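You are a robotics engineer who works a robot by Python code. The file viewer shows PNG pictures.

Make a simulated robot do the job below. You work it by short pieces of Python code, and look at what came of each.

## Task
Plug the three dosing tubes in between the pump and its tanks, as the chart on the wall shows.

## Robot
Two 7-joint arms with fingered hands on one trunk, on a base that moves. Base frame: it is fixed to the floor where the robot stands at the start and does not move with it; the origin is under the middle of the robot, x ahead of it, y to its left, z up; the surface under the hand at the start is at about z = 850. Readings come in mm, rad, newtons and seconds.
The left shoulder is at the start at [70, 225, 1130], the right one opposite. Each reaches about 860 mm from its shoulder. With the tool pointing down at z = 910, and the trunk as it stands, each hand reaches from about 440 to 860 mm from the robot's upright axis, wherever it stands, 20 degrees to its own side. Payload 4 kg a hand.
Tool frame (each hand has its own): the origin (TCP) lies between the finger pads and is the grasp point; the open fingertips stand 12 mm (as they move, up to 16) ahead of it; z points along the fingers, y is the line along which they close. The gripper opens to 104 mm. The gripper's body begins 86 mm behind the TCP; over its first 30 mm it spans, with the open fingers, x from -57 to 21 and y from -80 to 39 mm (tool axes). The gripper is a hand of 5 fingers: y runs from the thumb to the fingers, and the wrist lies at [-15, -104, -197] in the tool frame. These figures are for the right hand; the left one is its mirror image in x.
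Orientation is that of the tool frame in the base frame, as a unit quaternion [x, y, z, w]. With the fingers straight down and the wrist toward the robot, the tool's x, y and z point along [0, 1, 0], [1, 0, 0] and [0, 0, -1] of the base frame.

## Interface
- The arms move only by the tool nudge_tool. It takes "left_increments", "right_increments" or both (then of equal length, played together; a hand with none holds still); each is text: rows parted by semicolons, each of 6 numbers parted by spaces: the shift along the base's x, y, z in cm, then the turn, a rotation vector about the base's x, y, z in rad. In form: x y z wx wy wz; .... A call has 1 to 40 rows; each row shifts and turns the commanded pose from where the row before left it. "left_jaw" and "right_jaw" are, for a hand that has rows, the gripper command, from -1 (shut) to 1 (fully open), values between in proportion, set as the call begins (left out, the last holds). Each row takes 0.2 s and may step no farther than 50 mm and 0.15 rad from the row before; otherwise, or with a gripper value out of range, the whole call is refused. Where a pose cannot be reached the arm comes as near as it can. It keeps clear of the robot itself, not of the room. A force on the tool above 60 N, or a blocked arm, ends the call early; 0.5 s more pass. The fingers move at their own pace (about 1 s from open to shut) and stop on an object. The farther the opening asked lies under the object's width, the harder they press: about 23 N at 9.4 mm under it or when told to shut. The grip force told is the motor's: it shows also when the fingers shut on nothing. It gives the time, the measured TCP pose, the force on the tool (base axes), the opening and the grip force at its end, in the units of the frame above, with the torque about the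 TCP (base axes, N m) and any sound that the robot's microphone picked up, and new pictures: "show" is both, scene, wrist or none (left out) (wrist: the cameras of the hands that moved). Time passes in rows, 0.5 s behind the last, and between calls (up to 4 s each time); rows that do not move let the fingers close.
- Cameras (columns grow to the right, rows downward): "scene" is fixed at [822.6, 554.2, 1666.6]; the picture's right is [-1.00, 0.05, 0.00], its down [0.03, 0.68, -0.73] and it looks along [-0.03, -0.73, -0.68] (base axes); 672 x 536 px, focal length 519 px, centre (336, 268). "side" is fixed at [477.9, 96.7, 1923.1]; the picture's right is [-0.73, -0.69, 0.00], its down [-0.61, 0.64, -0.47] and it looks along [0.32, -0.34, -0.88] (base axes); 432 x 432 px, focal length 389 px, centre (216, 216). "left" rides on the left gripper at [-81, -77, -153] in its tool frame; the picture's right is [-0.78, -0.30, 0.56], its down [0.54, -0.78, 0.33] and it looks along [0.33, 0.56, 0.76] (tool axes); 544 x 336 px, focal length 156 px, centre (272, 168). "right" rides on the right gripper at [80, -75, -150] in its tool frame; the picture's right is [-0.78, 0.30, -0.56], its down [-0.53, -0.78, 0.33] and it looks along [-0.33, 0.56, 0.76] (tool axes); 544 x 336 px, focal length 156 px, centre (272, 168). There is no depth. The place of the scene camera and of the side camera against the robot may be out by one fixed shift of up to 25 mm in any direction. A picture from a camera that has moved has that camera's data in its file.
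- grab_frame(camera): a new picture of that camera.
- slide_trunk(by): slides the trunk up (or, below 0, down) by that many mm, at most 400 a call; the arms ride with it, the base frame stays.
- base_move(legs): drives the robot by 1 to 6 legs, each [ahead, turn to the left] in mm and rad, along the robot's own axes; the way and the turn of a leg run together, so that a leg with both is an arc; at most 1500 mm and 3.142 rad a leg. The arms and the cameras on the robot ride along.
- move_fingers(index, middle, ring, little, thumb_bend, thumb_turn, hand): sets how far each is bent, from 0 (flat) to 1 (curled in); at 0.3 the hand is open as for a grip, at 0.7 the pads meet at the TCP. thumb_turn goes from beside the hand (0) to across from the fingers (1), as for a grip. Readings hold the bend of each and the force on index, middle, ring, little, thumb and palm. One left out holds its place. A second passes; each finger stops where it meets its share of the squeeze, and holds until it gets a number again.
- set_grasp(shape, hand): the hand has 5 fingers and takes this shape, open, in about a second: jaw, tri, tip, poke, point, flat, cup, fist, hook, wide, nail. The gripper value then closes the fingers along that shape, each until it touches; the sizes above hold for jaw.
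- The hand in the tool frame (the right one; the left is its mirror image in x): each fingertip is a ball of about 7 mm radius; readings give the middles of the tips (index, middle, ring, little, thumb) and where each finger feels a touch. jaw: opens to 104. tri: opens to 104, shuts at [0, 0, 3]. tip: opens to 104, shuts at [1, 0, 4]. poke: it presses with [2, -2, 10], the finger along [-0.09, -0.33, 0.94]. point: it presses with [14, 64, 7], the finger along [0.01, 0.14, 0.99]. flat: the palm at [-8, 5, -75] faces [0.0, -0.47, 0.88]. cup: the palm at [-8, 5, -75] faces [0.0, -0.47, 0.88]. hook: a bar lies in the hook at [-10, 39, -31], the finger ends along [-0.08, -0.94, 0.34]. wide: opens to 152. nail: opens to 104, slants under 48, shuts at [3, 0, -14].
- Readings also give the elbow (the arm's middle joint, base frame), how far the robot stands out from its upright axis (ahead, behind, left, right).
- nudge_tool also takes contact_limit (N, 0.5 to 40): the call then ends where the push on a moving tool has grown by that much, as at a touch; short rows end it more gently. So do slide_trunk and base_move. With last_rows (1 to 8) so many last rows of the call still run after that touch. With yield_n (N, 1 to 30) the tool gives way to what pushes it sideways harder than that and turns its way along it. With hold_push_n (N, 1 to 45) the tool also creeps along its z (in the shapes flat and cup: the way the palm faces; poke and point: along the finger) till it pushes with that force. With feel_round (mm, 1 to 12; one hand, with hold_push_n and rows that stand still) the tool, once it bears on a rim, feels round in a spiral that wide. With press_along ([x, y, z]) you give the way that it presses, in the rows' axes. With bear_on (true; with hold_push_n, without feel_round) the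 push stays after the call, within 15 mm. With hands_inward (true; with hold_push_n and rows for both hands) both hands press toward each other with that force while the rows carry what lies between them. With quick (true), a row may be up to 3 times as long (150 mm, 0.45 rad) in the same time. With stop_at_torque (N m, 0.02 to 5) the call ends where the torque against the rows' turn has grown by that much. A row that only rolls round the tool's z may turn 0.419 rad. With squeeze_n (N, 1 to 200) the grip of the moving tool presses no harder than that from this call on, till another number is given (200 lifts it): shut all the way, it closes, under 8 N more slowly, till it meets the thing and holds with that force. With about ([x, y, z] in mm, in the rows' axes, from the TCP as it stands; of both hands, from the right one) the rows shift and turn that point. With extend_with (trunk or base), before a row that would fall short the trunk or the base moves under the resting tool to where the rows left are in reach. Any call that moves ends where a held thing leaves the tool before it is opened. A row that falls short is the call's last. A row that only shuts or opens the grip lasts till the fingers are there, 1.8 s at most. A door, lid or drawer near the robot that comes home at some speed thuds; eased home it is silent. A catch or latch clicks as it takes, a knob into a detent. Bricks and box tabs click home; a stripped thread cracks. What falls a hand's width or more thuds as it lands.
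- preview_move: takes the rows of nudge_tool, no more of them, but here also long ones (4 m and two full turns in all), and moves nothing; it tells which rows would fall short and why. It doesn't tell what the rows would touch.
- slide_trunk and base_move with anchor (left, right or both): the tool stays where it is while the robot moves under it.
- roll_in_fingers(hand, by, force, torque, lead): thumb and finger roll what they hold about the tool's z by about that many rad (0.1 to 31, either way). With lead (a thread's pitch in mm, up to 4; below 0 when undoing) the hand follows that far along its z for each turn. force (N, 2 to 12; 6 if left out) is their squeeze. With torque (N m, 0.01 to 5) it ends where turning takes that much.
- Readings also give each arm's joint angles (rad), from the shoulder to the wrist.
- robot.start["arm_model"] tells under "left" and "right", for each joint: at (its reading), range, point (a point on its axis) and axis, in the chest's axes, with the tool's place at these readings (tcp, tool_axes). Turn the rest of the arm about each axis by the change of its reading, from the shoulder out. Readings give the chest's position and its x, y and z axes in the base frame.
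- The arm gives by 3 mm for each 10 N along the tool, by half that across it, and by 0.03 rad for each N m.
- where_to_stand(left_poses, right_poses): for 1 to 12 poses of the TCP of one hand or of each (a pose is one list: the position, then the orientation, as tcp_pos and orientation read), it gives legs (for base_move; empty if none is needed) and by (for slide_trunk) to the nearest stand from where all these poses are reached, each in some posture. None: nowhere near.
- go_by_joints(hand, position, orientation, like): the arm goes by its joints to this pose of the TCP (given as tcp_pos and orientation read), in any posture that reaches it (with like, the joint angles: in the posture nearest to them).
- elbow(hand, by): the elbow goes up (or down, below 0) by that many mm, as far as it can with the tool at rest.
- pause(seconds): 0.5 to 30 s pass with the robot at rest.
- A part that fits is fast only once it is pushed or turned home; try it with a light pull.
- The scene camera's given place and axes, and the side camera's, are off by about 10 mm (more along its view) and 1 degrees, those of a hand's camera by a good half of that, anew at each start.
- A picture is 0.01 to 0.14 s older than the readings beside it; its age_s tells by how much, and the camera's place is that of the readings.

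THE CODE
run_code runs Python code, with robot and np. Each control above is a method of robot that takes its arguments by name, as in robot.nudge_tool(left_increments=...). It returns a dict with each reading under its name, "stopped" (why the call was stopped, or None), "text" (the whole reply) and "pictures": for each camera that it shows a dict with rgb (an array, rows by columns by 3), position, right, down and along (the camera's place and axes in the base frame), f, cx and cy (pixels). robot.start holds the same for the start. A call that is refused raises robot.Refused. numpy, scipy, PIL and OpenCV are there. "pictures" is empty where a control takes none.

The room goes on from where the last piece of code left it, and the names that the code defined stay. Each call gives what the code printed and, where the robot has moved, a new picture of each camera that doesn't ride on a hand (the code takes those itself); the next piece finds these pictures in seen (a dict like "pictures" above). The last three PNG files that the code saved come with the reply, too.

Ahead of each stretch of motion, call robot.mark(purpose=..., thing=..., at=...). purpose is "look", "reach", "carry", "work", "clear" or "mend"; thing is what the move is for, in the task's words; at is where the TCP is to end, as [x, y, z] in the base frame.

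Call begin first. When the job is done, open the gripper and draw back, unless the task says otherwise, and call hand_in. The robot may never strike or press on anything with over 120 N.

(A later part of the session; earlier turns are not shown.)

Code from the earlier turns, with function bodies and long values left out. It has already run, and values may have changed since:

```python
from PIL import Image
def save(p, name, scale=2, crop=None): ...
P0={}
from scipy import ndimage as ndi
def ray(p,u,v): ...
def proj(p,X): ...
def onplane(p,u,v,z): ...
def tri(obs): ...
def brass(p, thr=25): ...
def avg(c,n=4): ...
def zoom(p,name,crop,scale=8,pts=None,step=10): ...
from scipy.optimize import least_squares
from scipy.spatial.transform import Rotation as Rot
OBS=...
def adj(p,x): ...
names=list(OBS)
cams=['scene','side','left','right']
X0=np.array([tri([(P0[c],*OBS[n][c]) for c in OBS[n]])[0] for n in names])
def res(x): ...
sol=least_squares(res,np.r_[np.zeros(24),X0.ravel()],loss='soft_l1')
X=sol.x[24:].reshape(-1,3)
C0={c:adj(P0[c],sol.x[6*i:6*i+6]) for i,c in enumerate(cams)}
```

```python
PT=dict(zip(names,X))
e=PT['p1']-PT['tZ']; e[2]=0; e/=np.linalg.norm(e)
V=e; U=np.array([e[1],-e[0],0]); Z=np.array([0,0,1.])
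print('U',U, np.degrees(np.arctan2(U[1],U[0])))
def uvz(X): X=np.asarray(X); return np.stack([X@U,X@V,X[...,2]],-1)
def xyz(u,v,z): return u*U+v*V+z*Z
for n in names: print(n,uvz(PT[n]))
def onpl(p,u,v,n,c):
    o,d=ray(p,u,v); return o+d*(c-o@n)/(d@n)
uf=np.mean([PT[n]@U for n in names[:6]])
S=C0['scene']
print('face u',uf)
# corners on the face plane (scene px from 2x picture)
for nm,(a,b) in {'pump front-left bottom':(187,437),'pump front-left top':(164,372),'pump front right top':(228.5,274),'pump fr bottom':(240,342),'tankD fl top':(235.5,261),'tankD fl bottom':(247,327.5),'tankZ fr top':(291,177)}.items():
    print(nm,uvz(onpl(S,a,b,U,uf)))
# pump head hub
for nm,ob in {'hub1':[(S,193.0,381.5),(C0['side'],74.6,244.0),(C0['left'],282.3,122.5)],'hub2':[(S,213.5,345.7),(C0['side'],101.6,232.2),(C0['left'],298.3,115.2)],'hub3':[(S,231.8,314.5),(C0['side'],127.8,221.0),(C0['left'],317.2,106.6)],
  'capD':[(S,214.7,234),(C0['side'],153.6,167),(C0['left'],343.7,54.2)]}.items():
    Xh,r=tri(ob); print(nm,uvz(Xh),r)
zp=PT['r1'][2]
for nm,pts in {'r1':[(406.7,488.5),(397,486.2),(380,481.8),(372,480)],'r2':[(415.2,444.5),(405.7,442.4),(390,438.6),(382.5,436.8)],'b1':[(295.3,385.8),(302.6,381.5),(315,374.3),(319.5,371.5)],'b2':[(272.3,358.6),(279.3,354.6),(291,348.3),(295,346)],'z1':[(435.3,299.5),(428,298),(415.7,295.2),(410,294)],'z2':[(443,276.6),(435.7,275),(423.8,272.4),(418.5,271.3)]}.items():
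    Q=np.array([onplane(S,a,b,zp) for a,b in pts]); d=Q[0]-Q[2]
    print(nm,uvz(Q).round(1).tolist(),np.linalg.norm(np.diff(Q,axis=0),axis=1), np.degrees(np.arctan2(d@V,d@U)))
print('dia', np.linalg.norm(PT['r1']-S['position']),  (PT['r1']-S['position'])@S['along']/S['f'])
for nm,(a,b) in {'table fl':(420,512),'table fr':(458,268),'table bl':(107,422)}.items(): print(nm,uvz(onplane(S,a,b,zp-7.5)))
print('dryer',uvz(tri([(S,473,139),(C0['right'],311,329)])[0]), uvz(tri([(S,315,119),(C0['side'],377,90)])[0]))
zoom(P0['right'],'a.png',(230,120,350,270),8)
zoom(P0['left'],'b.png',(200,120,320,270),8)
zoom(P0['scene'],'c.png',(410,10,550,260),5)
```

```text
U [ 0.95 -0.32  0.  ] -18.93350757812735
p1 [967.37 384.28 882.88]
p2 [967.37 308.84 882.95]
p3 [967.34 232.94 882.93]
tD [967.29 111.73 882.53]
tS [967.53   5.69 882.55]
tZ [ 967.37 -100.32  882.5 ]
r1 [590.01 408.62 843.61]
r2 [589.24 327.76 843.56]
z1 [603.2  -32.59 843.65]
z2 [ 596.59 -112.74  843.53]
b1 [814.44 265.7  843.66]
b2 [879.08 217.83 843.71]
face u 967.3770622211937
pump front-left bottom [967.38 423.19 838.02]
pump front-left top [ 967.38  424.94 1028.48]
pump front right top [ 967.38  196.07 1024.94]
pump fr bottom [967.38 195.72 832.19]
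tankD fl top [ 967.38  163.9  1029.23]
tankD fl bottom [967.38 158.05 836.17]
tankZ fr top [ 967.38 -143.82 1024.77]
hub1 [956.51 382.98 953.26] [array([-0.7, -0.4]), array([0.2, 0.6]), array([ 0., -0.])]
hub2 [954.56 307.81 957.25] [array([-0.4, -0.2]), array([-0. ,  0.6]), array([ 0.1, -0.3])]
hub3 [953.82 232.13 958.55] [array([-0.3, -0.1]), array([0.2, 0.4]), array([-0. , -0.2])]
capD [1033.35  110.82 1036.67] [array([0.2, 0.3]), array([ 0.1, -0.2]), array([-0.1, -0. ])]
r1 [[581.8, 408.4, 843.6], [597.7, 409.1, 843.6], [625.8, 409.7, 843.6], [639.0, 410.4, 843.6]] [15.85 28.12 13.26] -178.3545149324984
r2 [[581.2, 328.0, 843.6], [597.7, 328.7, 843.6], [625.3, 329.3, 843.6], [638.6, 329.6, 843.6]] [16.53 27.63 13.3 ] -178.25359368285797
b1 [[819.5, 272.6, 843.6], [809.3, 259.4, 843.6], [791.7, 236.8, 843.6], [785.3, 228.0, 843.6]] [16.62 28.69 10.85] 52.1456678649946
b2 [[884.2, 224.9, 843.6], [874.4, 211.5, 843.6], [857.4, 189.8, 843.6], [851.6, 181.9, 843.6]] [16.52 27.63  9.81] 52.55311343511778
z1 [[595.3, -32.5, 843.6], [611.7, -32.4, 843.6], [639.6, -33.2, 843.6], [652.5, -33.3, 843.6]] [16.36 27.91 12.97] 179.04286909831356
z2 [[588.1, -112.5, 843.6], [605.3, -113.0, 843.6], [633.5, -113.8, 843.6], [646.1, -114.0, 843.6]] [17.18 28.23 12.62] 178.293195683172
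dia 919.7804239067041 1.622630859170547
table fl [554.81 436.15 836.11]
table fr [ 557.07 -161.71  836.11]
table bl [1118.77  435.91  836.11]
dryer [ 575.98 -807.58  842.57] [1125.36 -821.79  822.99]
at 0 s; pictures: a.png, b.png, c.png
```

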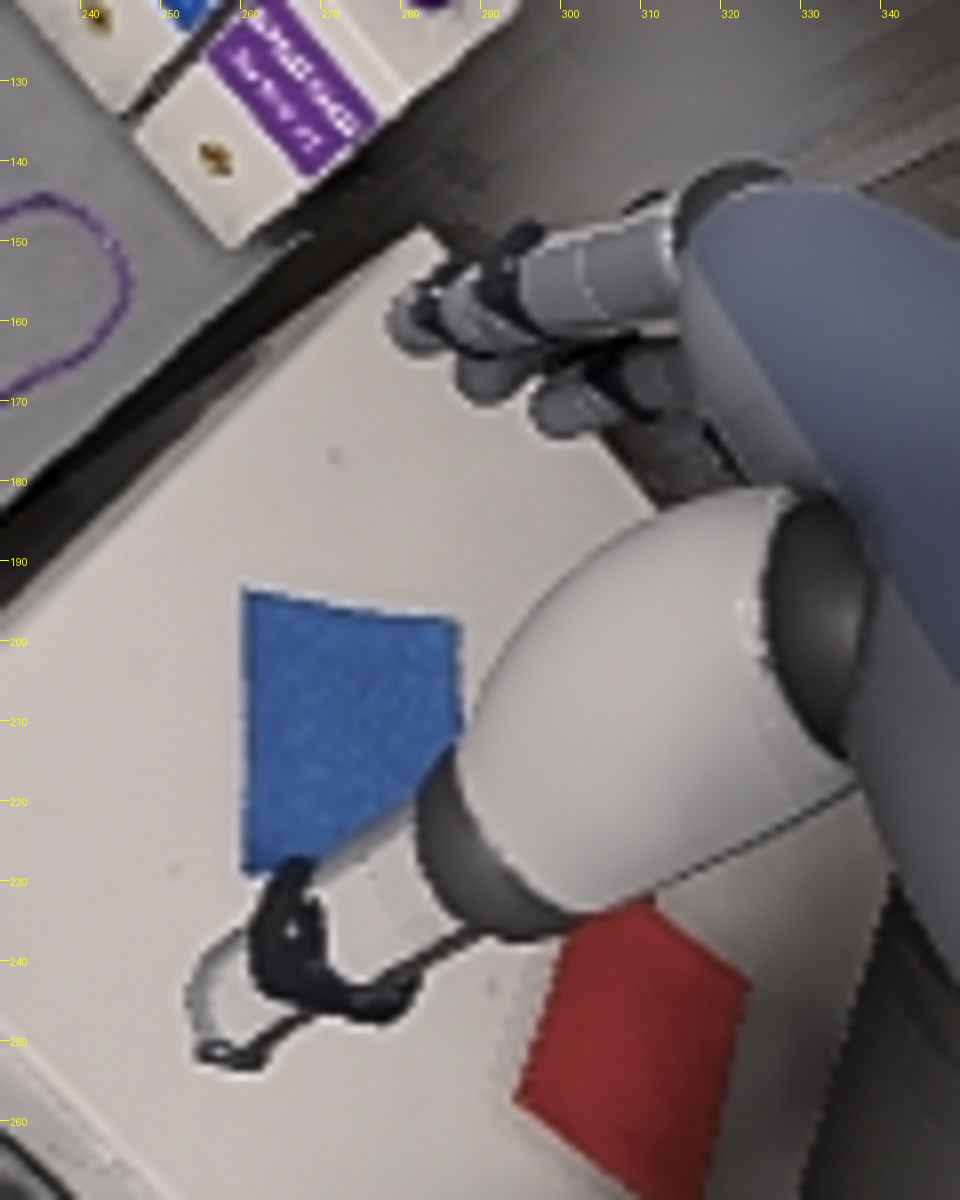

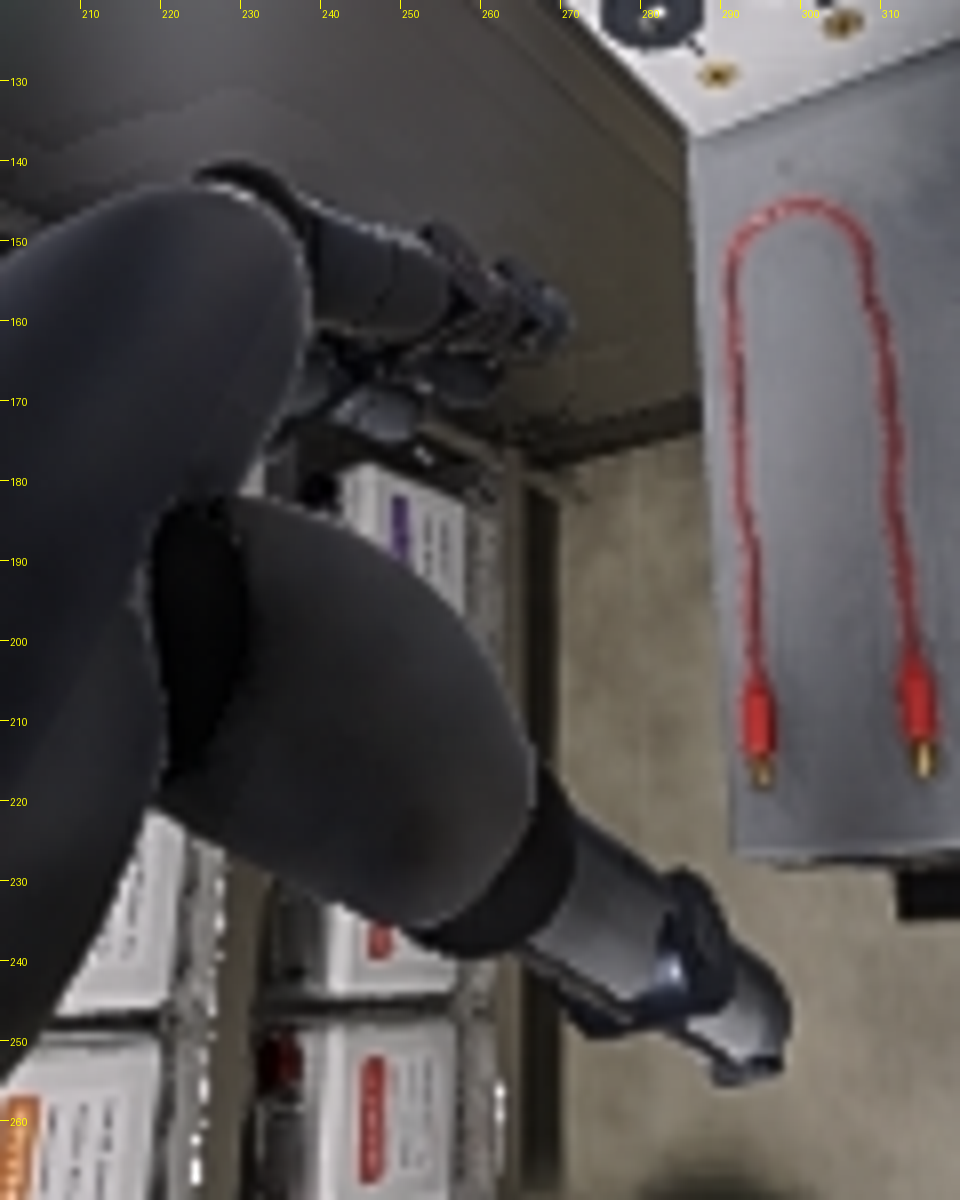

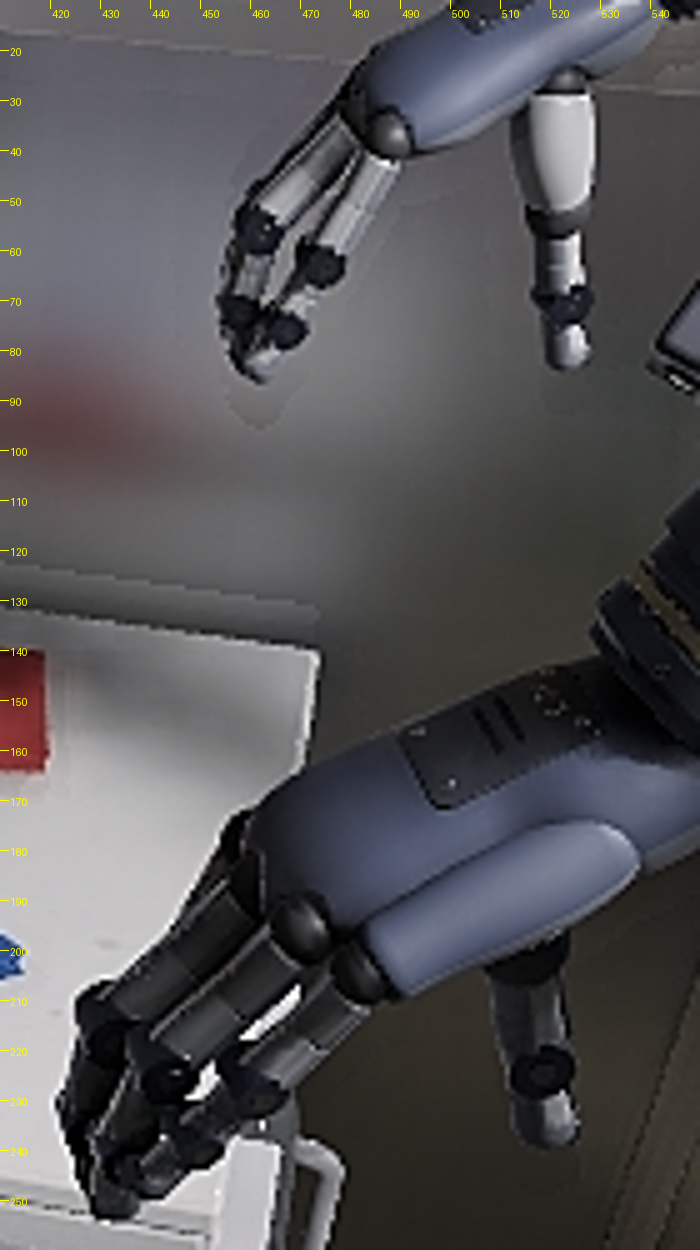

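```python
st=robot.start
def pose(r,h): return np.array(r[h+'_tcp_pos'],float), Rot.from_quat(r[h+'_orientation']).as_matrix()
def tips(r,h):
    p,R=pose(r,h); return p+np.array(r[h+'_fingertips'])@R.T
TL,TR=tips(st,'left'),tips(st,'right')
FIX=[('scene',TL[4],(518.7,232.8)),('scene',TR[4],(523.3,79.0)),('scene',TL[2],(433.3,248.5)),
 ('right',TR[0],(282.5,160.3)),('right',TR[1],(291,166.3)),('right',TR[2],(300,171)),('right',TR[4],(259,245.5)),
 ('left',TL[0],(266.7,159.7)),('left',TL[1],(258,166.3)),('left',TL[2],(248.3,171)),('left',TL[4],(293,246.5))]
for c,Xf,uv in FIX: print(c,proj(P0[c],Xf),uv,proj(C0[c],Xf))
def res2(x):
    r=list(res(x)); C={c:adj(P0[c],x[6*i:6*i+6]) for i,c in enumerate(cams)}
    for c,Xf,uv in FIX: r+=list((proj(C[c],Xf)-uv)/0.7)
    return np.array(r)
sol2=least_squares(res2,sol.x,loss='soft_l1')
X=sol2.x[24:].reshape(-1,3)
for n,Xi in zip(names,X): print(n,Xi,uvz(Xi))
print(np.round(sol2.x[:24].reshape(4,6),4).tolist()); print(np.round(sol2.fun[-22:],1))
J=sol2.jac; cov=np.linalg.inv(J.T@J); print('sd',np.sqrt(np.diag(cov))[24:].reshape(-1,3)[[0,5,6]])
print(st['text'][:200])
```

```text
scene [533.04 230.21] (518.7, 232.8) [524.58 230.39]
scene [537.46  69.95] (523.3, 79.0) [528.76  75.81]
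scene [445.46 245.93] (433.3, 248.5) [440.05 244.81]
right [280.55 158.52] (282.5, 160.3) [283.64 158.22]
right [289.33 164.62] (291, 166.3) [292.28 164.22]
right [299.5  170.76] (300, 171) [302.36 170.26]
right [253.67 252.71] (259, 245.5) [258.45 250.84]
left [264.45 158.78] (266.7, 159.7) [261.69 161.06]
left [256.08 165.47] (258, 166.3) [253.41 167.5 ]
left [245.45 170.43] (248.3, 171) [242.85 172.28]
left [291.19 249.44] (293, 246.5) [285.85 252.17]
p1 [1032.74   50.35  893.21] [960.53 382.72 893.21]
p2 [1008.22  -20.67  893.29] [960.37 307.58 893.29]
p3 [983.48 -92.12 893.28] [960.16 231.97 893.28]
tD [ 943.86 -206.02  893.5 ] [959.64 111.39 893.5 ]
tS [ 909.62 -306.02  893.53] [959.7    5.68 893.53]
tZ [ 874.97 -405.95  893.48] [ 959.35 -100.08  893.48]
r1 [685.9  196.59 853.92] [585.   408.51 853.92]
r2 [658.83 120.79 853.87] [584.   328.03 853.87]
z1 [ 554.34 -223.28  853.93] [596.79 -31.33 853.93]
z2 [ 521.82 -296.88  853.8 ] [ 589.91 -111.5   853.8 ]
b1 [850.39 -11.38 853.98] [808.07 265.16 853.98]
b2 [895.6  -77.66 854.04] [872.35 217.14 854.04]
[[2.9087, 17.7288, 9.3481, -0.0096, 0.0149, -0.012], [-1.2817, 6.2201, -8.2176, -0.0056, 0.0126, 0.0005], [-1.5823, -0.9445, 9.1712, -0.0068, 0.0035, 0.008], [-7.2471, 8.7874, 10.6673, 0.003, 0.0054, -0.0051]]
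[-1.   0.8 -0.   0.   0.8 -0.6  0.1 -0.6 -0.3 -1.1  0.4  0.3  0.1  1.1  0.1  0.2  0.7 -0.2 -0.2 -0.2 -0.7  0.3]
sd [[3.24 2.07 3.09]
 [2.62 2.11 3.3 ]
 [1.97 2.24 2.82]]
time: 0.0
left_tcp_pos: [608.7, 51.2, 1257.5]
left_orientation: [0.706, 0.708, 0.0, -0.001]
left_contact_force: [0.2, -0.1, -0.5]
left_ft_torque: [0.0, 0.04, 0.0]
left_grip_width: 103.6
left_grasp_for
at 0 s; pictures: none, as the robot has not moved
```

```python
PT=dict(zip(names,X)); C0={c:adj(P0[c],sol2.x[6*i:6*i+6]) for i,c in enumerate(cams)}
CAMERR0=sol2.x[:24].reshape(4,6).copy()
e=PT['p1']-PT['tZ']; e[2]=0; e/=np.linalg.norm(e); V=e; U=np.array([e[1],-e[0],0])
AM=st['arm_model']
def rotm(a,t):
    K=np.array([[0,-a[2],a[1]],[a[2],0,-a[0]],[-a[1],a[0],0]]); return np.eye(3)+np.sin(t)*K+(1-np.cos(t))*K@K
MD={h:dict(at=np.array(AM[h]['at']),rng=np.array(AM[h]['range']),pt=np.array(AM[h]['point']),ax=np.array([np.array(a)/np.linalg.norm(a) for a in AM[h]['axis']]),tcp=np.array(AM[h]['tcp']),R=Rot.from_matrix(np.array(AM[h]['tool_axes']).T).as_matrix()) for h in AM}
def fk(h,q):
    m=MD[h]; R=np.eye(3); t=np.zeros(3); pts=[];axs=[]
    for i in range(7):
        pts.append(R@m['pt'][i]+t); axs.append(R@m['ax'][i])
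        Ri=rotm(m['ax'][i],q[i]-m['at'][i]); ti=m['pt'][i]-Ri@m['pt'][i]
        t=R@ti+t; R=R@Ri
    return R@m['tcp']+t, R@m['R'], np.array(pts), np.array(axs)
def ik(h,p,R,q0,it=60,center=0.05):
    m=MD[h]; q=np.array(q0,float); lo,hi=m['rng'].T; mid=(lo+hi)/2; half=(hi-lo)/2
    for k in range(it):
        pc,Rc,pts,axs=fk(h,q)
        er=np.r_[(p-pc)/300,Rot.from_matrix(R@Rc.T).as_rotvec()]
        J=np.vstack([np.cross(axs,pc-pts).T/300,axs.T])
        Ji=J.T@np.linalg.inv(J@J.T+1e-3*np.eye(6))
        g=-((q-mid)/half)**5
        dq=Ji@er+(np.eye(7)-Ji@J)@g*(center*4 if k<it-10 else 0)
        s=np.abs(dq).max()
        if s>0.3: dq*=0.3/s
        q=np.clip(q+dq,lo+0.02,hi-0.02)
    pc,Rc,pts,axs=fk(h,q)
    return q,np.linalg.norm(p-pc),np.linalg.norm(Rot.from_matrix(R@Rc.T).as_rotvec()),np.minimum(q-lo,hi-q).min(),pts
def Rgrip(h,d,th):
    # d: horizontal pin direction; fingers lean forward along d by th; index side up
    d=np.array(d,float); d/=np.linalg.norm(d)
    z=np.sin(th)*d-np.cos(th)*Z; xi=np.cos(th)*d+np.sin(th)*Z
    x=xi if h=='right' else -xi
    return np.column_stack([x,np.cross(z,x),z])
def dirv(a): a=np.radians(a); return np.cos(a)*U+np.sin(a)*V
ANG={'r1':-178.3,'r2':-178.3,'z1':179,'z2':178.3,'b1':52.2,'b2':52.5}
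GP={n:PT[n]-dirv(ANG[n])*25 for n in ANG}
def tochest(p,R,stand):
    bx,by,hd,tz=stand; Rb=rotm(Z,hd); return Rb.T@(p-np.array([bx,by,tz])),Rb.T@R
import time
def testpath(h,n,port,stand,th,q0s,sgn=None):
    a0=ANG[n]
    if abs(a0)>170: a0=180 if h=='right' else -180
    # from port back to pick
    best=None
    for q0 in q0s:
        q=q0; worst=9; ok=True; qs=[]
        for s in np.linspace(0,1,7):
            p=(1-s)*(PT[port]-U*18)+s*GP[n]+Z*40*np.sin(np.pi*s)
            pc,Rc=tochest(p,Rgrip(h,dirv(a0*s),th),stand)
            q,ep,er,mg,pts=ik(h,pc,Rc,q,it=50 if s==0 else 22)
            qs.append(q)
            if ep>2 or er>0.02: ok=False;break
            worst=min(worst,mg)
        if ok and (best is None or worst>best[0]): best=(worst,qs)
    return best
t0=time.time()
hd=np.arctan2(U[1],U[0])
for h in ['left','right']:
    q0s=[MD[h]['at'],np.array([0.6,0.3,0,1.3,0,0,0.]),np.array([0.8,0.6,-0.5,1.3,0,0.5,0.])]
    for bu,bv,tz in [(170,0,1330),(170,150,1330),(170,300,1330)]:
        b=xyz(bu,bv,0); stand=(b[0],b[1],hd,tz)
        out=[]
        for n,port in [('b1','p1'),('b2','tS'),('r1','p3'),('r2','tD'),('z1','p2'),('z2','tZ')]:
            r=testpath(h,n,port,stand,np.radians(30),q0s)
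            out.append(None if r is None else round(float(r[0]),2))
        print(h,bu,bv,tz,out,round(time.time()-t0))
```

```text
left 170 0 1330 [None, None, None, None, None, None] 1
left 170 150 1330 [None, None, None, None, None, None] 2
left 170 300 1330 [None, None, None, None, None, None] 3
right 170 0 1330 [None, None, None, None, None, None] 4
right 170 150 1330 [None, None, None, None, None, None] 5
right 170 300 1330 [None, None, None, None, None, None] 6
at 0 s; pictures: none, as the robot has not moved
```

```python
for h in MD:
    p,R,pts,axs=fk(h,np.zeros(7)); print(h,p,pts, axs)
    m=MD[h]; print(np.linalg.norm(m['pt'][3]-m['pt'][1]),np.linalg.norm(m['pt'][5]-m['pt'][3]))
    print(m['R'].T@(m['pt'][5]-m['tcp']))
rng=np.random.default_rng(0)
def ikall(h,p,R,stand,n=12):
    pc,Rc=tochest(p,R,stand); lo,hi=MD[h]['rng'].T; out=[]
    for k in range(n):
        q,ep,er,mg,pts=ik(h,pc,Rc,lo+(hi-lo)*rng.uniform(.15,.85,7),it=60)
        if ep<2 and er<.02: out.append((mg,q,pts))
    out.sort(key=lambda a:-a[0]); return out
for h in ['left','right']:
  for bu,bv,tz in [(200,150,1130),(200,150,1300)]:
    b=xyz(bu,bv,0); stand=(b[0],b[1],hd,tz)
    for port in ['p1','tD','tZ']:
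        o=ikall(h,PT[port]-U*18,Rgrip(h,U,np.radians(30)),stand)
        print(h,tz,port,len(o),(round(o[0][0],2),o[0][1]) if o else None)
    for n in ['r1','z2','b1']:
        o=ikall(h,GP[n],Rgrip(h,dirv(ANG[n]),np.radians(30)),stand)
        print(h,tz,n,len(o),(round(o[0][0],2),o[0][1]) if o else None)
```

```text
left [  34.83  210.   -860.25] [[  69.8   155.2     0.1 ]
 [  69.71  225.2     0.12]
 [  69.8   225.18  -98.89]
 [  89.88  225.11 -329.9 ]
 [  69.9   225.12 -429.1 ]
 [  70.01  225.02 -639.87]
 [  70.04  225.   -694.93]] [[ 0. -1.  0.]
 [ 1.  0.  0.]
 [-0.  0.  1.]
 [-0. -1.  0.]
 [-0.  0.  1.]
 [-0. -1.  0.]
 [-0.  0.  1.]]
330.6324091797415 310.6117029347092
[  14.97 -104.46 -197.22]
right [  34.77 -209.88 -860.36] [[  69.8  -154.8     0.1 ]
 [  69.79 -224.8     0.11]
 [  69.82 -224.81  -98.95]
 [  89.86 -224.81 -329.92]
 [  69.88 -224.87 -429.13]
 [  69.98 -224.95 -639.95]
 [  70.04 -224.92 -694.93]] [[ 0. -1.  0.]
 [-1. -0. -0.]
 [ 0. -0. -1.]
 [-0. -1.  0.]
 [ 0. -0. -1.]
 [ 0. -1.  0.]
 [ 0. -0. -1.]]
330.6423142914409 310.66491594642616
[ -14.99 -104.43 -197.27]
left 1130 p1 6 (np.float64(0.55), array([ 1.63,  0.31, -1.96,  1.06, -2.14,  1.45, -0.52]))
left 1130 tD 0 None
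left 1130 tZ 0 None
left 1130 r1 8 (np.float64(0.57), array([ 1.35,  1.05, -1.61,  1.56, -0.86,  1.44,  2.15]))
left 1130 z2 4 (np.float64(0.08), array([ 1.33, -0.32, -1.57,  0.75, -1.  ,  1.16,  2.58]))
left 1130 b1 0 None
left 1300 p1 8 (np.float64(0.54), array([ 1.29,  0.14, -1.98,  0.66, -2.27,  1.2 , -0.46]))
left 1300 tD 0 None
left 1300 tZ 0 None
left 1300 r1 7 (np.float64(0.59), array([ 0.83,  0.83, -1.26,  1.21, -1.14,  1.42,  1.93]))
left 1300 z2 0 None
left 1300 b1 0 None
right 1130 p1 0 None
right 1130 tD 5 (np.float64(0.1), array([ 1.51, -0.31, -1.9 ,  0.38, -2.11,  1.52, -0.63]))
right 1130 tZ 7 (np.float64(0.58), array([ 1.65,  0.33, -1.99,  1.07, -2.12,  1.43, -0.52]))
right 1130 r1 5 (np.float64(0.1), array([ 1.35, -0.3 , -1.62,  0.8 , -0.95,  1.12,  2.6 ]))
right 1130 z2 7 (np.float64(0.51), array([ 1.24,  1.03, -1.45,  1.53, -0.92,  1.49,  2.18]))
right 1130 b1 7 (np.float64(0.41), array([ 1.61,  0.01, -1.97,  1.53, -2.35,  1.3 , -0.51]))
right 1300 p1 0 None
right 1300 tD 0 None
right 1300 tZ 10 (np.float64(0.57), array([ 1.29,  0.17, -1.98,  0.69, -2.28,  1.19, -0.47]))
right 1300 r1 0 None
right 1300 z2 6 (np.float64(0.66), array([ 0.97,  0.83, -1.5 ,  1.18, -1.  ,  1.34,  1.87]))
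right 1300 b1 10 (np.float64(0.31), array([ 0.59, -0.09, -1.04,  1.18, -0.28, -1.21,  1.96]))
at 0 s; pictures: none, as the robot has not moved
```

```python
S=C0['scene']
Xh,r=tri([(S,464,396),(C0['side'],285,360),(C0['left'],452,248),(C0['right'],151,224)]); print('handle',uvz(Xh),r)
for a,b in [(525,450),(550,430),(590,422),(630,430),(515,490)]:
    print('base',[onplane(S,a,b,z).round() for z in (150,250,330)])
for a,b in [(0,243),(60,238),(95,248),(108,270),(106,300)]:
    print('base r',[onplane(C0['right'],a,b,z).round() for z in (150,250,330)])
JOBS=[('b1','p1'),('b2','tS'),('r2','p3'),('r1','tD'),('z2','p2'),('z1','tZ')]
h='left'; t0=time.time()
q0s=[np.array([1.4,0.3,-1.9,1.0,-2.1,1.4,-0.5]),np.array([0.8,0.5,-1.0,1.3,-2.3,1.2,-0.5])]
RES=[]
for dh in [-20,-35,-50]:
  for bv in [-50,30,110]:
    for tz in [1200,1330]:
        b=xyz(200,bv,0); stand=(b[0],b[1],hd+np.radians(dh),tz); out=[]
        for n,port in JOBS:
            r=testpath(h,n,port,stand,np.radians(30),q0s)
            out.append(None if r is None else round(float(r[0]),2))
        print(dh,bv,tz,out,round(time.time()-t0))
```

```text
handle [463.68 -69.79 471.45] [array([-0.8,  1.1]), array([ 0.8, -0.9]), array([ 1.2, -0.6]), array([-1.9, -0. ])]
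base [array([ 156., -224.,  150.]), array([ 200., -172.,  250.]), array([ 235., -130.,  330.])]
base [array([  51., -290.,  150.]), array([ 101., -233.,  250.]), array([ 142., -188.,  330.])]
base [array([ -94., -312.,  150.]), array([ -34., -254.,  250.]), array([  14., -208.,  330.])]
base [array([-214., -277.,  150.]), array([-146., -221.,  250.]), array([ -91., -176.,  330.])]
base [array([228., -99., 150.]), array([268., -55., 250.]), array([299., -20., 330.])]
base r [array([154., 247., 150.]), array([172., 206., 250.]), array([187., 173., 330.])]
base r [array([231.,  97., 150.]), array([243.,  68., 250.]), array([253.,  44., 330.])]
base r [array([234., -52., 150.]), array([245., -70., 250.]), array([255., -84., 330.])]
base r [array([ 162., -168.,  150.]), array([ 180., -177.,  250.]), array([ 194., -184.,  330.])]
base r [array([  49., -246.,  150.]), array([  75., -249.,  250.]), array([  96., -252.,  330.])]
-20 -50 1200 [0.17, 0.2, None, None, None, None] 2
-20 -50 1330 [0.37, 0.37, None, None, None, None] 3
-20 30 1200 [0.17, 0.17, None, None, None, None] 5
-20 30 1330 [0.33, 0.13, None, None, None, None] 7
-20 110 1200 [0.18, 0.09, None, None, None, None] 8
-20 110 1330 [0.29, None, None, None, None, None] 10
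-35 -50 1200 [0.11, 0.15, 0.08, 0.02, 0.05, None] 12
-35 -50 1330 [0.4, 0.36, None, None, None, None] 13
-35 30 1200 [0.07, 0.16, 0.13, 0.08, None, None] 15
-35 30 1330 [0.34, 0.32, None, None, None, None] 17
-35 110 1200 [0.08, 0.15, 0.12, 0.13, None, None] 19
-35 110 1330 [0.31, 0.29, None, None, None, None] 20
-50 -50 1200 [0.55, 0.1, 0.12, 0.16, 0.13, 0.04] 22
-50 -50 1330 [0.5, 0.39, None, None, None, None] 23
-50 30 1200 [0.46, 0.08, 0.18, 0.09, None, None] 25
-50 30 1330 [0.43, 0.34, None, None, None, None] 27
-50 110 1200 [0.12, 0.1, 0.03, 0.03, None, None] 29
-50 110 1330 [0.33, 0.31, None, None, None, None] 31
at 0 s; pictures: none, as the robot has not moved
```

```python
b=xyz(200,-50,0); stand=(b[0],b[1],hd+np.radians(-50),1200)
for n,port in JOBS:
    r=testpath('left',n,port,stand,np.radians(30),q0s)
    print(n,port); print(np.array(r[1]) if r else None)
print(MD['left']['rng'].T)
```

```text
b1 p1
[[ 0.77  1.96 -1.69  1.49 -2.26  0.79 -0.33]
 [ 0.6   1.99 -1.53  1.62 -2.18  0.96 -0.18]
 [ 0.46  2.   -1.38  1.72 -2.08  1.1  -0.04]
 [ 0.34  1.99 -1.25  1.78 -1.97  1.22  0.11]
 [ 0.22  1.95 -1.12  1.81 -1.86  1.31  0.26]
 [ 0.1   1.89 -1.    1.81 -1.77  1.39  0.42]
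 [ 0.    1.79 -0.88  1.78 -1.7   1.46  0.57]]
b2 tS
[[ 1.37  1.32 -1.78  1.68 -2.28  1.72 -0.06]
 [ 1.37  1.38 -1.74  1.7  -2.21  1.81  0.01]
 [ 1.35  1.43 -1.7   1.71 -2.15  1.88  0.1 ]
 [ 1.3   1.47 -1.66  1.7  -2.08  1.91  0.18]
 [ 1.21  1.51 -1.61  1.67 -2.01  1.9   0.28]
 [ 1.09  1.53 -1.56  1.61 -1.93  1.85  0.37]
 [ 0.96  1.54 -1.53  1.53 -1.84  1.77  0.44]]
r2 p3
[[ 0.79  1.82 -1.46  1.73 -2.33  1.23 -0.2 ]
 [ 0.88  2.14 -1.74  1.97 -2.73  0.75 -0.3 ]
 [ 1.27  2.44 -1.98  1.93 -2.45  0.22 -1.32]
 [ 0.64  2.24 -2.08  1.71 -2.12 -0.71 -1.73]
 [ 0.28  2.   -2.12  1.46 -2.18 -1.28 -1.98]
 [-0.07  1.84 -1.97  1.3  -2.33 -1.52 -2.32]
 [-0.34  1.8  -1.7   1.33 -2.65 -1.42 -2.65]]
r1 tD
[[ 0.47  1.59 -0.94  1.76 -2.34  1.56 -0.15]
 [ 0.4   2.03 -1.31  2.09 -2.68  0.92 -0.06]
 [ 1.29  2.4  -1.96  2.06 -2.67  0.38 -1.08]
 [ 0.72  2.29 -2.05  1.77 -2.19 -0.59 -1.7 ]
 [ 0.36  1.99 -2.19  1.4  -2.21 -1.29 -1.95]
 [-0.08  1.7  -2.16  1.07 -2.2  -1.71 -2.33]
 [-0.4   1.58 -1.91  0.92 -2.48 -1.7  -2.72]]
z2 p2
[[ 0.75  1.92 -1.56  1.64 -2.3   1.01 -0.24]
 [ 0.84  2.12 -1.71  1.99 -2.73  0.77 -0.28]
 [ 1.38  2.36 -1.97  2.14 -2.68  0.55 -1.07]
 [ 1.27  2.35 -1.96  2.18 -2.32  0.18 -1.73]
 [ 0.63  2.13 -1.65  2.18 -2.13 -0.26 -2.05]
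 [-0.07  2.02 -1.02  2.15 -2.34 -0.42 -2.05]
 [-0.85  2.19 -0.25  2.07 -2.45 -0.5  -2.08]]
z1 tZ
[[ 1.53  1.01 -1.97  1.48 -2.11  1.74  0.03]
 [ 1.48  1.32 -1.9   1.99 -2.47  1.63 -0.22]
 [ 1.26  1.63 -1.74  2.27 -2.74  1.27 -0.57]
 [ 1.3   1.91 -1.86  2.34 -2.82  0.7  -1.  ]
 [ 1.07  1.99 -1.77  2.25 -2.33  0.15 -1.84]
 [-0.09  2.02 -1.    2.13 -2.34 -0.43 -2.03]
 [-0.68  2.14 -0.59  2.05 -2.52 -0.65 -2.18]]
[[-1.15 -0.4  -2.57  0.03 -2.86 -2.01 -3.  ]
 [ 2.97  2.57  2.57  2.51  2.86  2.01  3.  ]]
at 0 s; pictures: none, as the robot has not moved
```

```python
Z0={h:fk(h,np.zeros(7)) for h in MD}
PSI=np.linspace(-np.pi,np.pi,72,endpoint=False)
def aik(h,p,R):
    # returns q[branch(2),psi,7], elbow[psi,3]; chest frame
    p0,R0,pts0,ax0=Z0[h]; sg=1 if h=='left' else -1
    Sh=np.array([69.8,225*sg,0.]); W=p+R@(R0.T@(pts0[5]-p0)); d=W-Sh; L=np.linalg.norm(d)
    l1=np.hypot(20,330); l2=np.hypot(20,310)
    c=(L*L-l1*l1-l2*l2)/(2*l1*l2)
    if abs(c)>=1: return None
    q4=np.arccos(c)+np.arctan2(20,330)+np.arctan2(20,310)
    R4=rotm(np.array([0,-1.,0]),q4); w=np.array([20,0,-330.])+R4@np.array([-20,0,-310.])
    a=w/np.linalg.norm(w); A=np.column_stack([a,[0,1,0],np.cross(a,[0,1,0])])
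    dn=d/L; n0=np.cross(Z,dn); n0/=np.linalg.norm(n0); m0=np.cross(dn,n0)
    n=np.cos(PSI)[:,None]*n0+np.sin(PSI)[:,None]*m0
    B=np.stack([np.broadcast_to(dn,n.shape),n,np.cross(dn,n)],-1); Rs=B@A.T
    eul=Rot.from_matrix(Rs).as_euler('YXZ')
    q123=np.stack([-eul[:,0],sg*eul[:,1],sg*eul[:,2]],-1)
    alt=np.stack([q123[:,0]+np.pi,np.pi-q123[:,1],q123[:,2]+np.pi],-1); wrap=lambda x:(x+np.pi)%(2*np.pi)-np.pi
    alt[:,0]=wrap(alt[:,0]);alt[:,2]=wrap(alt[:,2])
    Rw=np.swapaxes(Rs@R4,1,2)@R@R0.T
    ew=Rot.from_matrix(Rw).as_euler('ZYZ')
    w1=np.stack([sg*ew[:,0],-ew[:,1],sg*ew[:,2]],-1); w2=np.stack([wrap(w1[:,0]+np.pi),-w1[:,1],wrap(w1[:,2]+np.pi)],-1)
    Q=np.array([np.c_[s,np.full(len(PSI),q4),ww] for s in (q123,alt) for ww in (w1,w2)])
    return Q, Sh+Rs@np.array([20,0,-330.])
import warnings; warnings.filterwarnings('ignore')
for h in MD:
    p,R,_,_=fk(h,MD[h]['at']); Q,E=aik(h,p,R); Qf=Q.reshape(-1,7); i=np.abs(Qf-MD[h]['at']).sum(1).argmin(); print(Qf[i],MD[h]['at'],i//72)
def margin(h,Q):
    lo,hi=MD[h]['rng'].T; M=np.minimum(Q-lo,hi-Q); M[...,3]=np.minimum(hi[3]-Q[...,3],Q[...,3]-0.25); return M.min(-1)
def dppath(h,poses,stand,maxstep=0.55,ret=False):
    prev=None; back=[]; QS=[]
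    for p,R in poses:
        r=aik(h,*tochest(p,R,stand))
        if r is None: return -1 if not ret else (-1,None)
        Q=r[0].reshape(-1,7); m=margin(h,Q); ez=np.tile(r[1][:,2],4)+stand[3]
        m=np.where(ez<980,-1,m); k=np.nonzero(m>0)[0]
        if len(k)==0: return -1 if not ret else (-1,None)
        Q=Q[k]; m=m[k]
        if prev is not None:
            D=np.abs(Q[:,None]-QS[-1][None]).max(-1); sc=np.where(D<maxstep,prev[None]-0.01*D,-1); bi=sc.argmax(1); back.append(bi); m=np.minimum(m,sc.max(1))
        prev=m; QS.append(Q)
    if not ret: return prev.max()
    i=prev.argmax(); qs=[QS[-1][i]]
    for bi,Q in zip(back[::-1],QS[-2::-1]): i=bi[i]; qs.append(Q[i])
    return prev.max(),np.array(qs[::-1])
def jobposes(h,n,port,th=np.radians(30),a0=None):
    if a0 is None:
        a0=ANG[n]
        if abs(a0)>170: a0=180 if h=='right' else -180
    return [((1-s)*GP[n]+s*(PT[port]-U*18)+Z*40*np.sin(np.pi*s),Rgrip(h,dirv(a0*(1-s)),th)) for s in np.linspace(0,1,13)]
t0=time.time(); RES=[]
for dh in [-60,-45,-30,-15,0]:
  for bv in [-150,-75,0,75]:
    for tz in [1130,1230,1330,1430]:
        b=xyz(220,bv,0); stand=(b[0],b[1],hd+np.radians(dh),tz)
        out=[dppath('left',jobposes('left',n,port),stand) for n,port in JOBS]
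        RES.append((min(out),dh,bv,tz,np.round(out,2)))
RES.sort(key=lambda a:-a[0])
for r in RES[:12]: print(r)
print(time.time()-t0)
```

```text
[ 1.86  0.12 -0.87  1.11  0.92 -1.94  0.73] [ 1.88  0.14 -0.91  1.11  0.97 -1.92  0.75] 0
[ 2.04  1.01 -0.98  1.53 -1.69  2.   -2.68] [ 2.04  1.01 -0.97  1.53 -1.7   2.01 -2.68] 1
(np.float64(0.2899591711521922), -30, -75, 1330, array([0.42, 0.41, 0.43, 0.29, 0.57, 0.4 ]))
(np.float64(0.27029320153842873), -15, -75, 1230, array([0.31, 0.3 , 0.44, 0.3 , 0.47, 0.27]))
(np.float64(0.2485606641333341), -45, 75, 1330, array([0.39, 0.37, 0.29, 0.25, 0.4 , 0.38]))
(np.float64(0.2411875088765256), -60, 75, 1430, array([0.46, 0.56, 0.35, 0.24, 0.47, 0.31]))
(np.float64(0.22079353499656224), -45, 0, 1330, array([0.39, 0.4 , 0.25, 0.22, 0.45, 0.39]))
(np.float64(0.15351997674806572), -30, 0, 1230, array([0.24, 0.27, 0.25, 0.17, 0.29, 0.15]))
(np.float64(0.14623831058456296), -60, 75, 1330, array([0.41, 0.39, 0.19, 0.15, 0.38, 0.38]))
(np.float64(0.14271321728242767), -60, 0, 1330, array([0.49, 0.42, 0.15, 0.14, 0.39, 0.35]))
(np.float64(0.12871407758420092), -15, -75, 1130, array([0.19, 0.23, 0.4 , 0.13, 0.36, 0.2 ]))
(np.float64(0.11621517843570159), -15, -150, 1230, array([0.34, 0.34, 0.33, 0.12, 0.57, 0.24]))
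(np.float64(0.1057426348150281), -30, -75, 1230, array([0.27, 0.29, 0.25, 0.24, 0.37, 0.11]))
(np.float64(0.10134419102839246), -30, 75, 1130, array([0.1 , 0.16, 0.16, 0.15, 0.16, 0.16]))
20.107951402664185
at 0 s; pictures: none, as the robot has not moved
```

```python
zoom(P0['scene'],'a.png',(280,0,672,350),3,step=20)
zoom(P0['side'],'b.png',(240,0,432,260),5,step=20)
for a,b in [(460,305),(598,333),(640,250)]: print('floor',uvz(onplane(S,a,b,0)))
for z in [1200,1250,1300,1350,1400,1450]:
    print(z,'scene',uvz(onplane(S,309,7,z)),uvz(onplane(S,670,37,z)),'side',uvz(onplane(C0['side'],384,3,z)),uvz(onplane(C0['side'],431,44,z)))
```

```text
floor [ 473.54 -899.32    0.  ]
floor [-110.81 -900.9     0.  ]
floor [ -367.07 -1551.4      0.  ]
1200 scene [1133.91 -822.72 1200.  ] [ 103.34 -879.05 1200.  ] side [1148.82 -695.33 1200.  ] [ 949.44 -697.26 1200.  ]
1250 scene [1077.12 -651.17 1250.  ] [ 154.81 -701.58 1250.  ] side [1097.62 -629.   1250.  ] [ 912.19 -630.8  1250.  ]
1300 scene [1020.32 -479.62 1300.  ] [ 206.28 -524.11 1300.  ] side [1046.42 -562.67 1300.  ] [ 874.94 -564.34 1300.  ]
1350 scene [ 963.53 -308.06 1350.  ] [ 257.75 -346.64 1350.  ] side [ 995.23 -496.34 1350.  ] [ 837.69 -497.87 1350.  ]
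1400 scene [ 906.73 -136.51 1400.  ] [ 309.22 -169.16 1400.  ] side [ 944.03 -430.01 1400.  ] [ 800.43 -431.41 1400.  ]
1450 scene [ 849.94   35.05 1450.  ] [ 360.69    8.31 1450.  ] side [ 892.83 -363.68 1450.  ] [ 763.18 -364.94 1450.  ]
at 0 s; pictures: a.png, b.png
```

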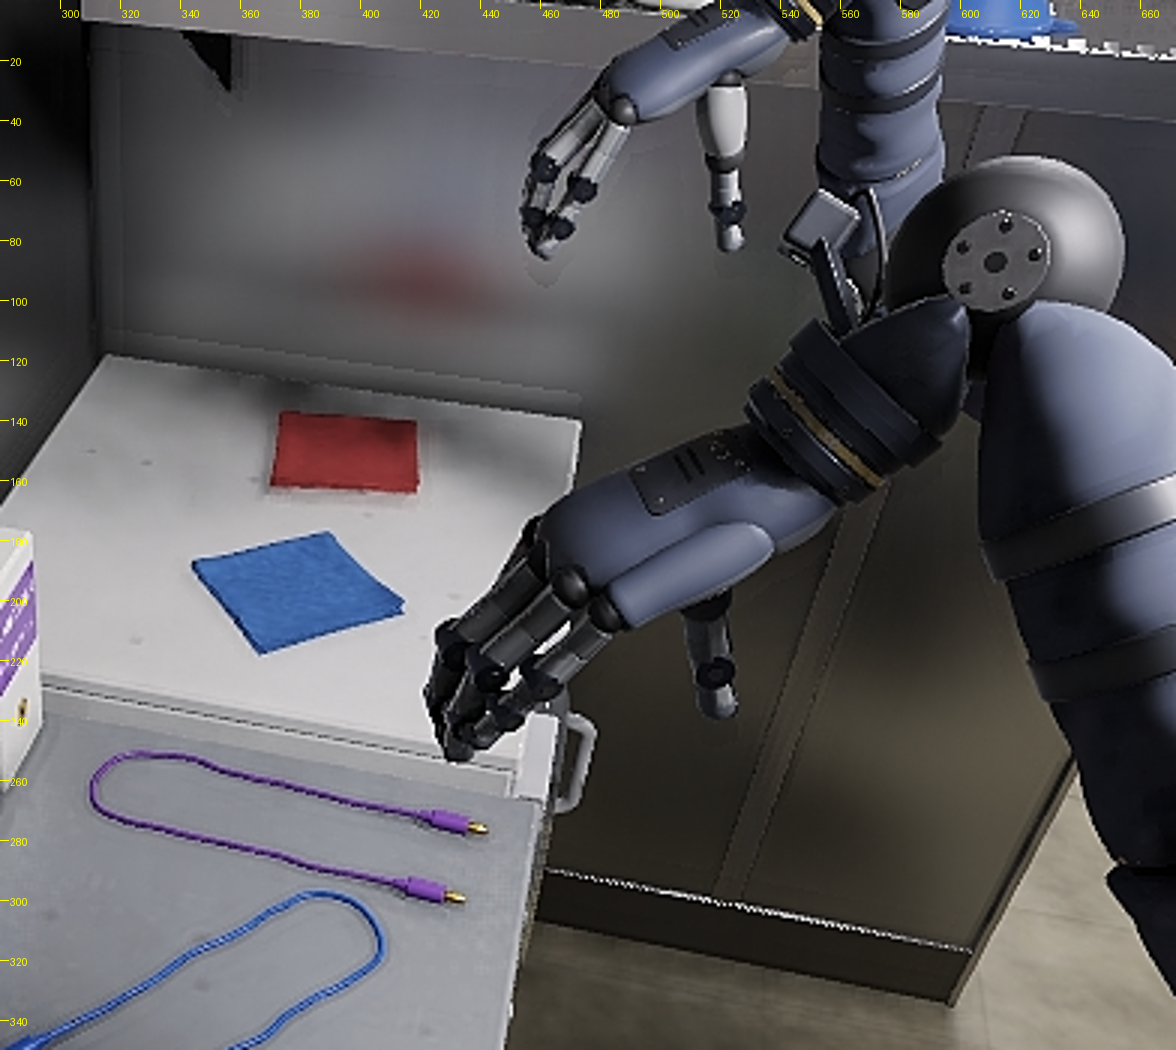

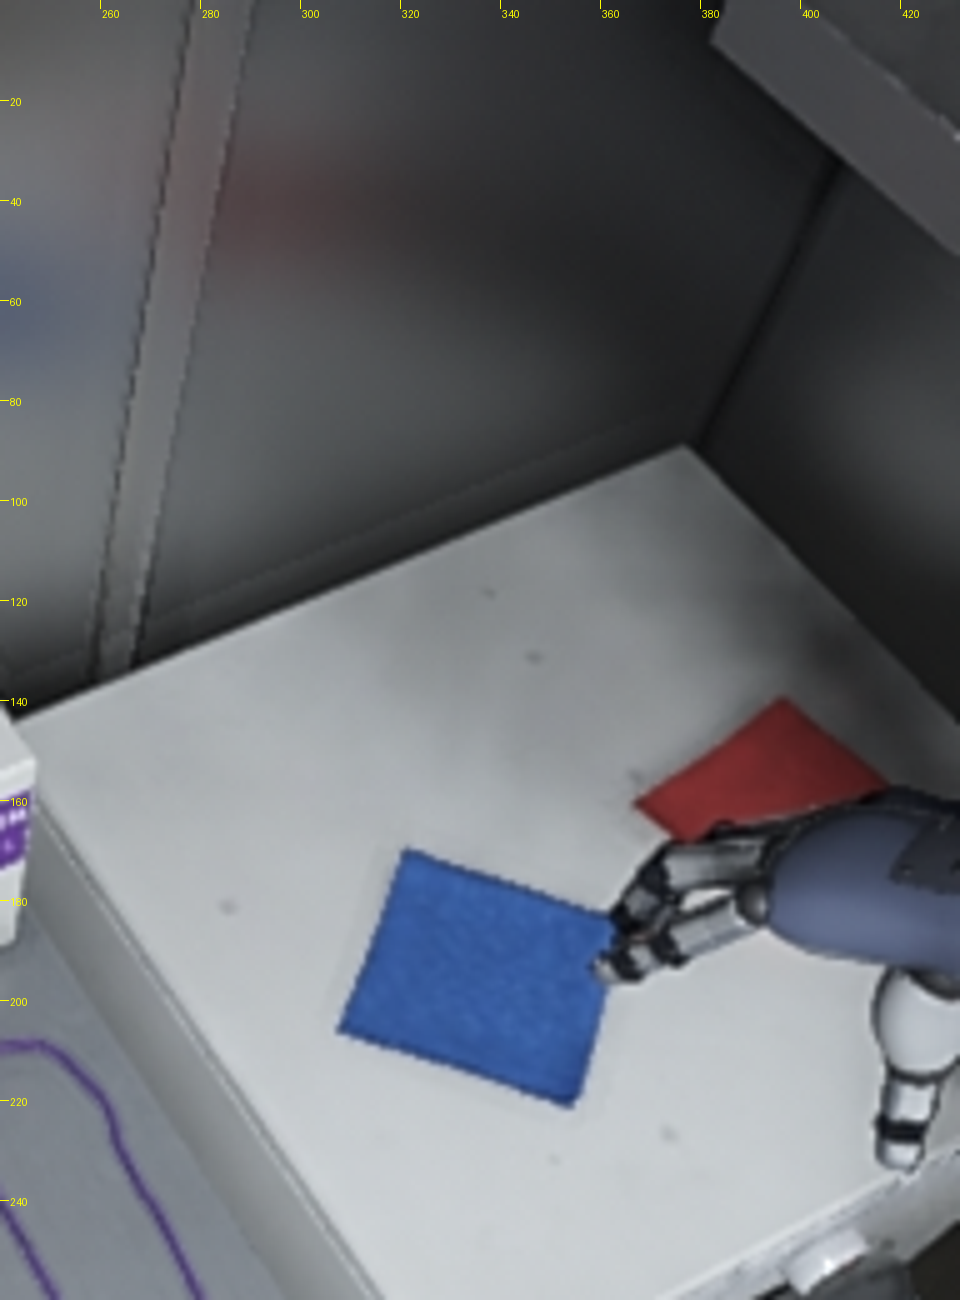

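```python
t0=time.time(); RES=[]
for dh in [-50,-42,-35,-28]:
  for bv in [-30,10,50,90]:
    for tz in [1270,1310,1350]:
        b=xyz(210,bv,0); stand=(b[0],b[1],hd+np.radians(dh),tz)
        out=[dppath('left',jobposes('left',n,port),stand) for n,port in JOBS]
        RES.append((round(min(out),2),dh,bv,tz,np.round(out,2)))
RES.sort(key=lambda a:-a[0])
for r in RES[:14]: print(r)
_,dh,bv,tz,_=RES[0]; b=xyz(210,bv,0); stand=(b[0],b[1],hd+np.radians(dh),tz)
for n,port in JOBS:
    m,qs=dppath('left',jobposes('left',n,port),stand,ret=True); print(n,port); print(qs[::3])
    for q in (qs[0],qs[-1]):
        pts=fk('left',q)[2]@rotm(Z,stand[2]).T+np.array([stand[0],stand[1],stand[3]]); print('  elbow',uvz(pts[3]).round(),'wrist',uvz(pts[5]).round())
```

```text
(np.float64(0.41), -35, -30, 1350, array([0.41, 0.43, 0.42, 0.42, 0.58, 0.45]))
(np.float64(0.38), -28, -30, 1310, array([0.4 , 0.38, 0.47, 0.45, 0.52, 0.39]))
(np.float64(0.32), -42, 10, 1350, array([0.41, 0.42, 0.33, 0.32, 0.53, 0.44]))
(np.float64(0.31), -42, -30, 1350, array([0.42, 0.44, 0.31, 0.32, 0.57, 0.44]))
(np.float64(0.31), -28, -30, 1270, array([0.34, 0.33, 0.37, 0.31, 0.43, 0.32]))
(np.float64(0.3), -35, -30, 1310, array([0.41, 0.38, 0.32, 0.3 , 0.48, 0.39]))
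(np.float64(0.29), -35, 10, 1310, array([0.39, 0.36, 0.34, 0.29, 0.45, 0.37]))
(np.float64(0.24), -50, 50, 1350, array([0.37, 0.41, 0.29, 0.24, 0.48, 0.44]))
(np.float64(0.23), -50, 10, 1350, array([0.4 , 0.43, 0.26, 0.23, 0.51, 0.45]))
(np.float64(0.22), -42, -30, 1310, array([0.36, 0.39, 0.23, 0.22, 0.46, 0.38]))
(np.float64(0.22), -42, 50, 1310, array([0.37, 0.35, 0.3 , 0.22, 0.4 , 0.38]))
(np.float64(0.22), -35, -30, 1270, array([0.31, 0.34, 0.23, 0.22, 0.4 , 0.3 ]))
(np.float64(0.22), -35, 50, 1270, array([0.29, 0.3 , 0.32, 0.22, 0.35, 0.32]))
(np.float64(0.21), -50, 90, 1270, array([0.29, 0.3 , 0.24, 0.21, 0.26, 0.24]))
b1 p1
[[ 1.08  1.04 -2.    1.33 -1.84  1.49  0.61]
 [ 1.17  1.18 -2.03  1.44 -2.02  1.47  0.42]
 [ 1.19  1.3  -2.01  1.47 -2.21  1.39  0.2 ]
 [ 1.21  1.35 -2.08  1.4  -2.34  1.16  0.02]
 [ 1.02  1.35 -1.95  1.21 -2.45  0.87 -0.15]]
  elbow [ 683.  250. 1257.] wrist [ 806.   95. 1017.]
  elbow [ 639.  333. 1296.] wrist [ 830.  281. 1057.]
b2 tS
[[ 1.13  0.82 -2.03  0.98 -1.71  1.51  0.44]
 [ 1.23  0.83 -2.03  1.15 -1.85  1.57  0.39]
 [ 1.33  0.78 -2.1   1.22 -1.93  1.56  0.31]
 [ 1.33  0.7  -2.12  1.2  -2.03  1.5   0.2 ]
 [ 1.29  0.61 -2.11  1.11 -2.14  1.39  0.07]]
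  elbow [ 701.  181. 1240.] wrist [ 872.   47. 1018.]
  elbow [ 715.  106. 1263.] wrist [ 830.  -96. 1057.]
r2 p3
[[-0.7   0.97  0.31  1.12  1.93 -1.54 -1.67]
 [-0.56  0.63  0.87  1.24  1.64 -1.51 -1.01]
 [-0.21  0.26  1.2   1.59  1.01 -1.38 -0.36]
 [ 0.03  0.05  1.06  1.76  0.21 -1.03  0.48]
 [ 0.41  0.04  0.88  1.35 -0.87 -1.06  1.62]]
  elbow [ 470.  399. 1198.] wrist [ 720.  435. 1017.]
  elbow [ 529.   56. 1053.] wrist [ 830.  130. 1057.]
r1 tD
[[-0.54  1.18 -0.25  0.71  2.37 -1.54 -2.03]
 [-0.59  0.7   0.86  1.12  1.72 -1.52 -1.09]
 [-0.21  0.23  1.16  1.64  0.99 -1.36 -0.32]
 [-0.11  0.08  0.75  1.83  0.05 -1.    0.88]
 [ 0.38  0.04  0.49  1.3  -0.88 -1.31  1.95]]
  elbow [ 529.  392. 1228.] wrist [ 721.  515. 1017.]
  elbow [ 522.   52. 1051.] wrist [ 830.    9. 1057.]
z2 p2
[[ 0.23  0.75 -0.68  1.56  1.58 -1.03 -0.64]
 [-0.39  0.82  0.01  1.82  1.39 -0.75 -0.15]
 [-0.54  0.51  0.44  1.92  0.81 -0.76  0.53]
 [-0.28  0.29  0.61  1.81  0.11 -0.97  1.16]
 [ 0.18  0.33  0.67  1.31 -0.51 -1.17  1.76]]
  elbow [ 579.  250. 1110.] wrist [ 727.   -6. 1017.]
  elbow [ 521.  172. 1050.] wrist [ 830.  205. 1057.]
z1 tZ
[[ 0.04  0.89 -0.52  1.6   1.7  -1.06 -0.8 ]
 [ 0.03  1.16 -0.7   1.81  1.43 -0.34  0.16]
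 [-0.14  0.78 -0.28  1.93  0.22 -0.82  1.43]
 [ 0.15  0.32 -0.25  1.68 -0.36 -1.35  1.86]
 [ 0.72  0.05 -0.18  0.73 -0.65 -1.56  2.5 ]]
  elbow [ 560.  304. 1135.] wrist [ 734.   74. 1017.]
  elbow [ 594.   -9. 1116.] wrist [ 830. -202. 1057.]
at 0 s; pictures: none, as the robot has not moved
```

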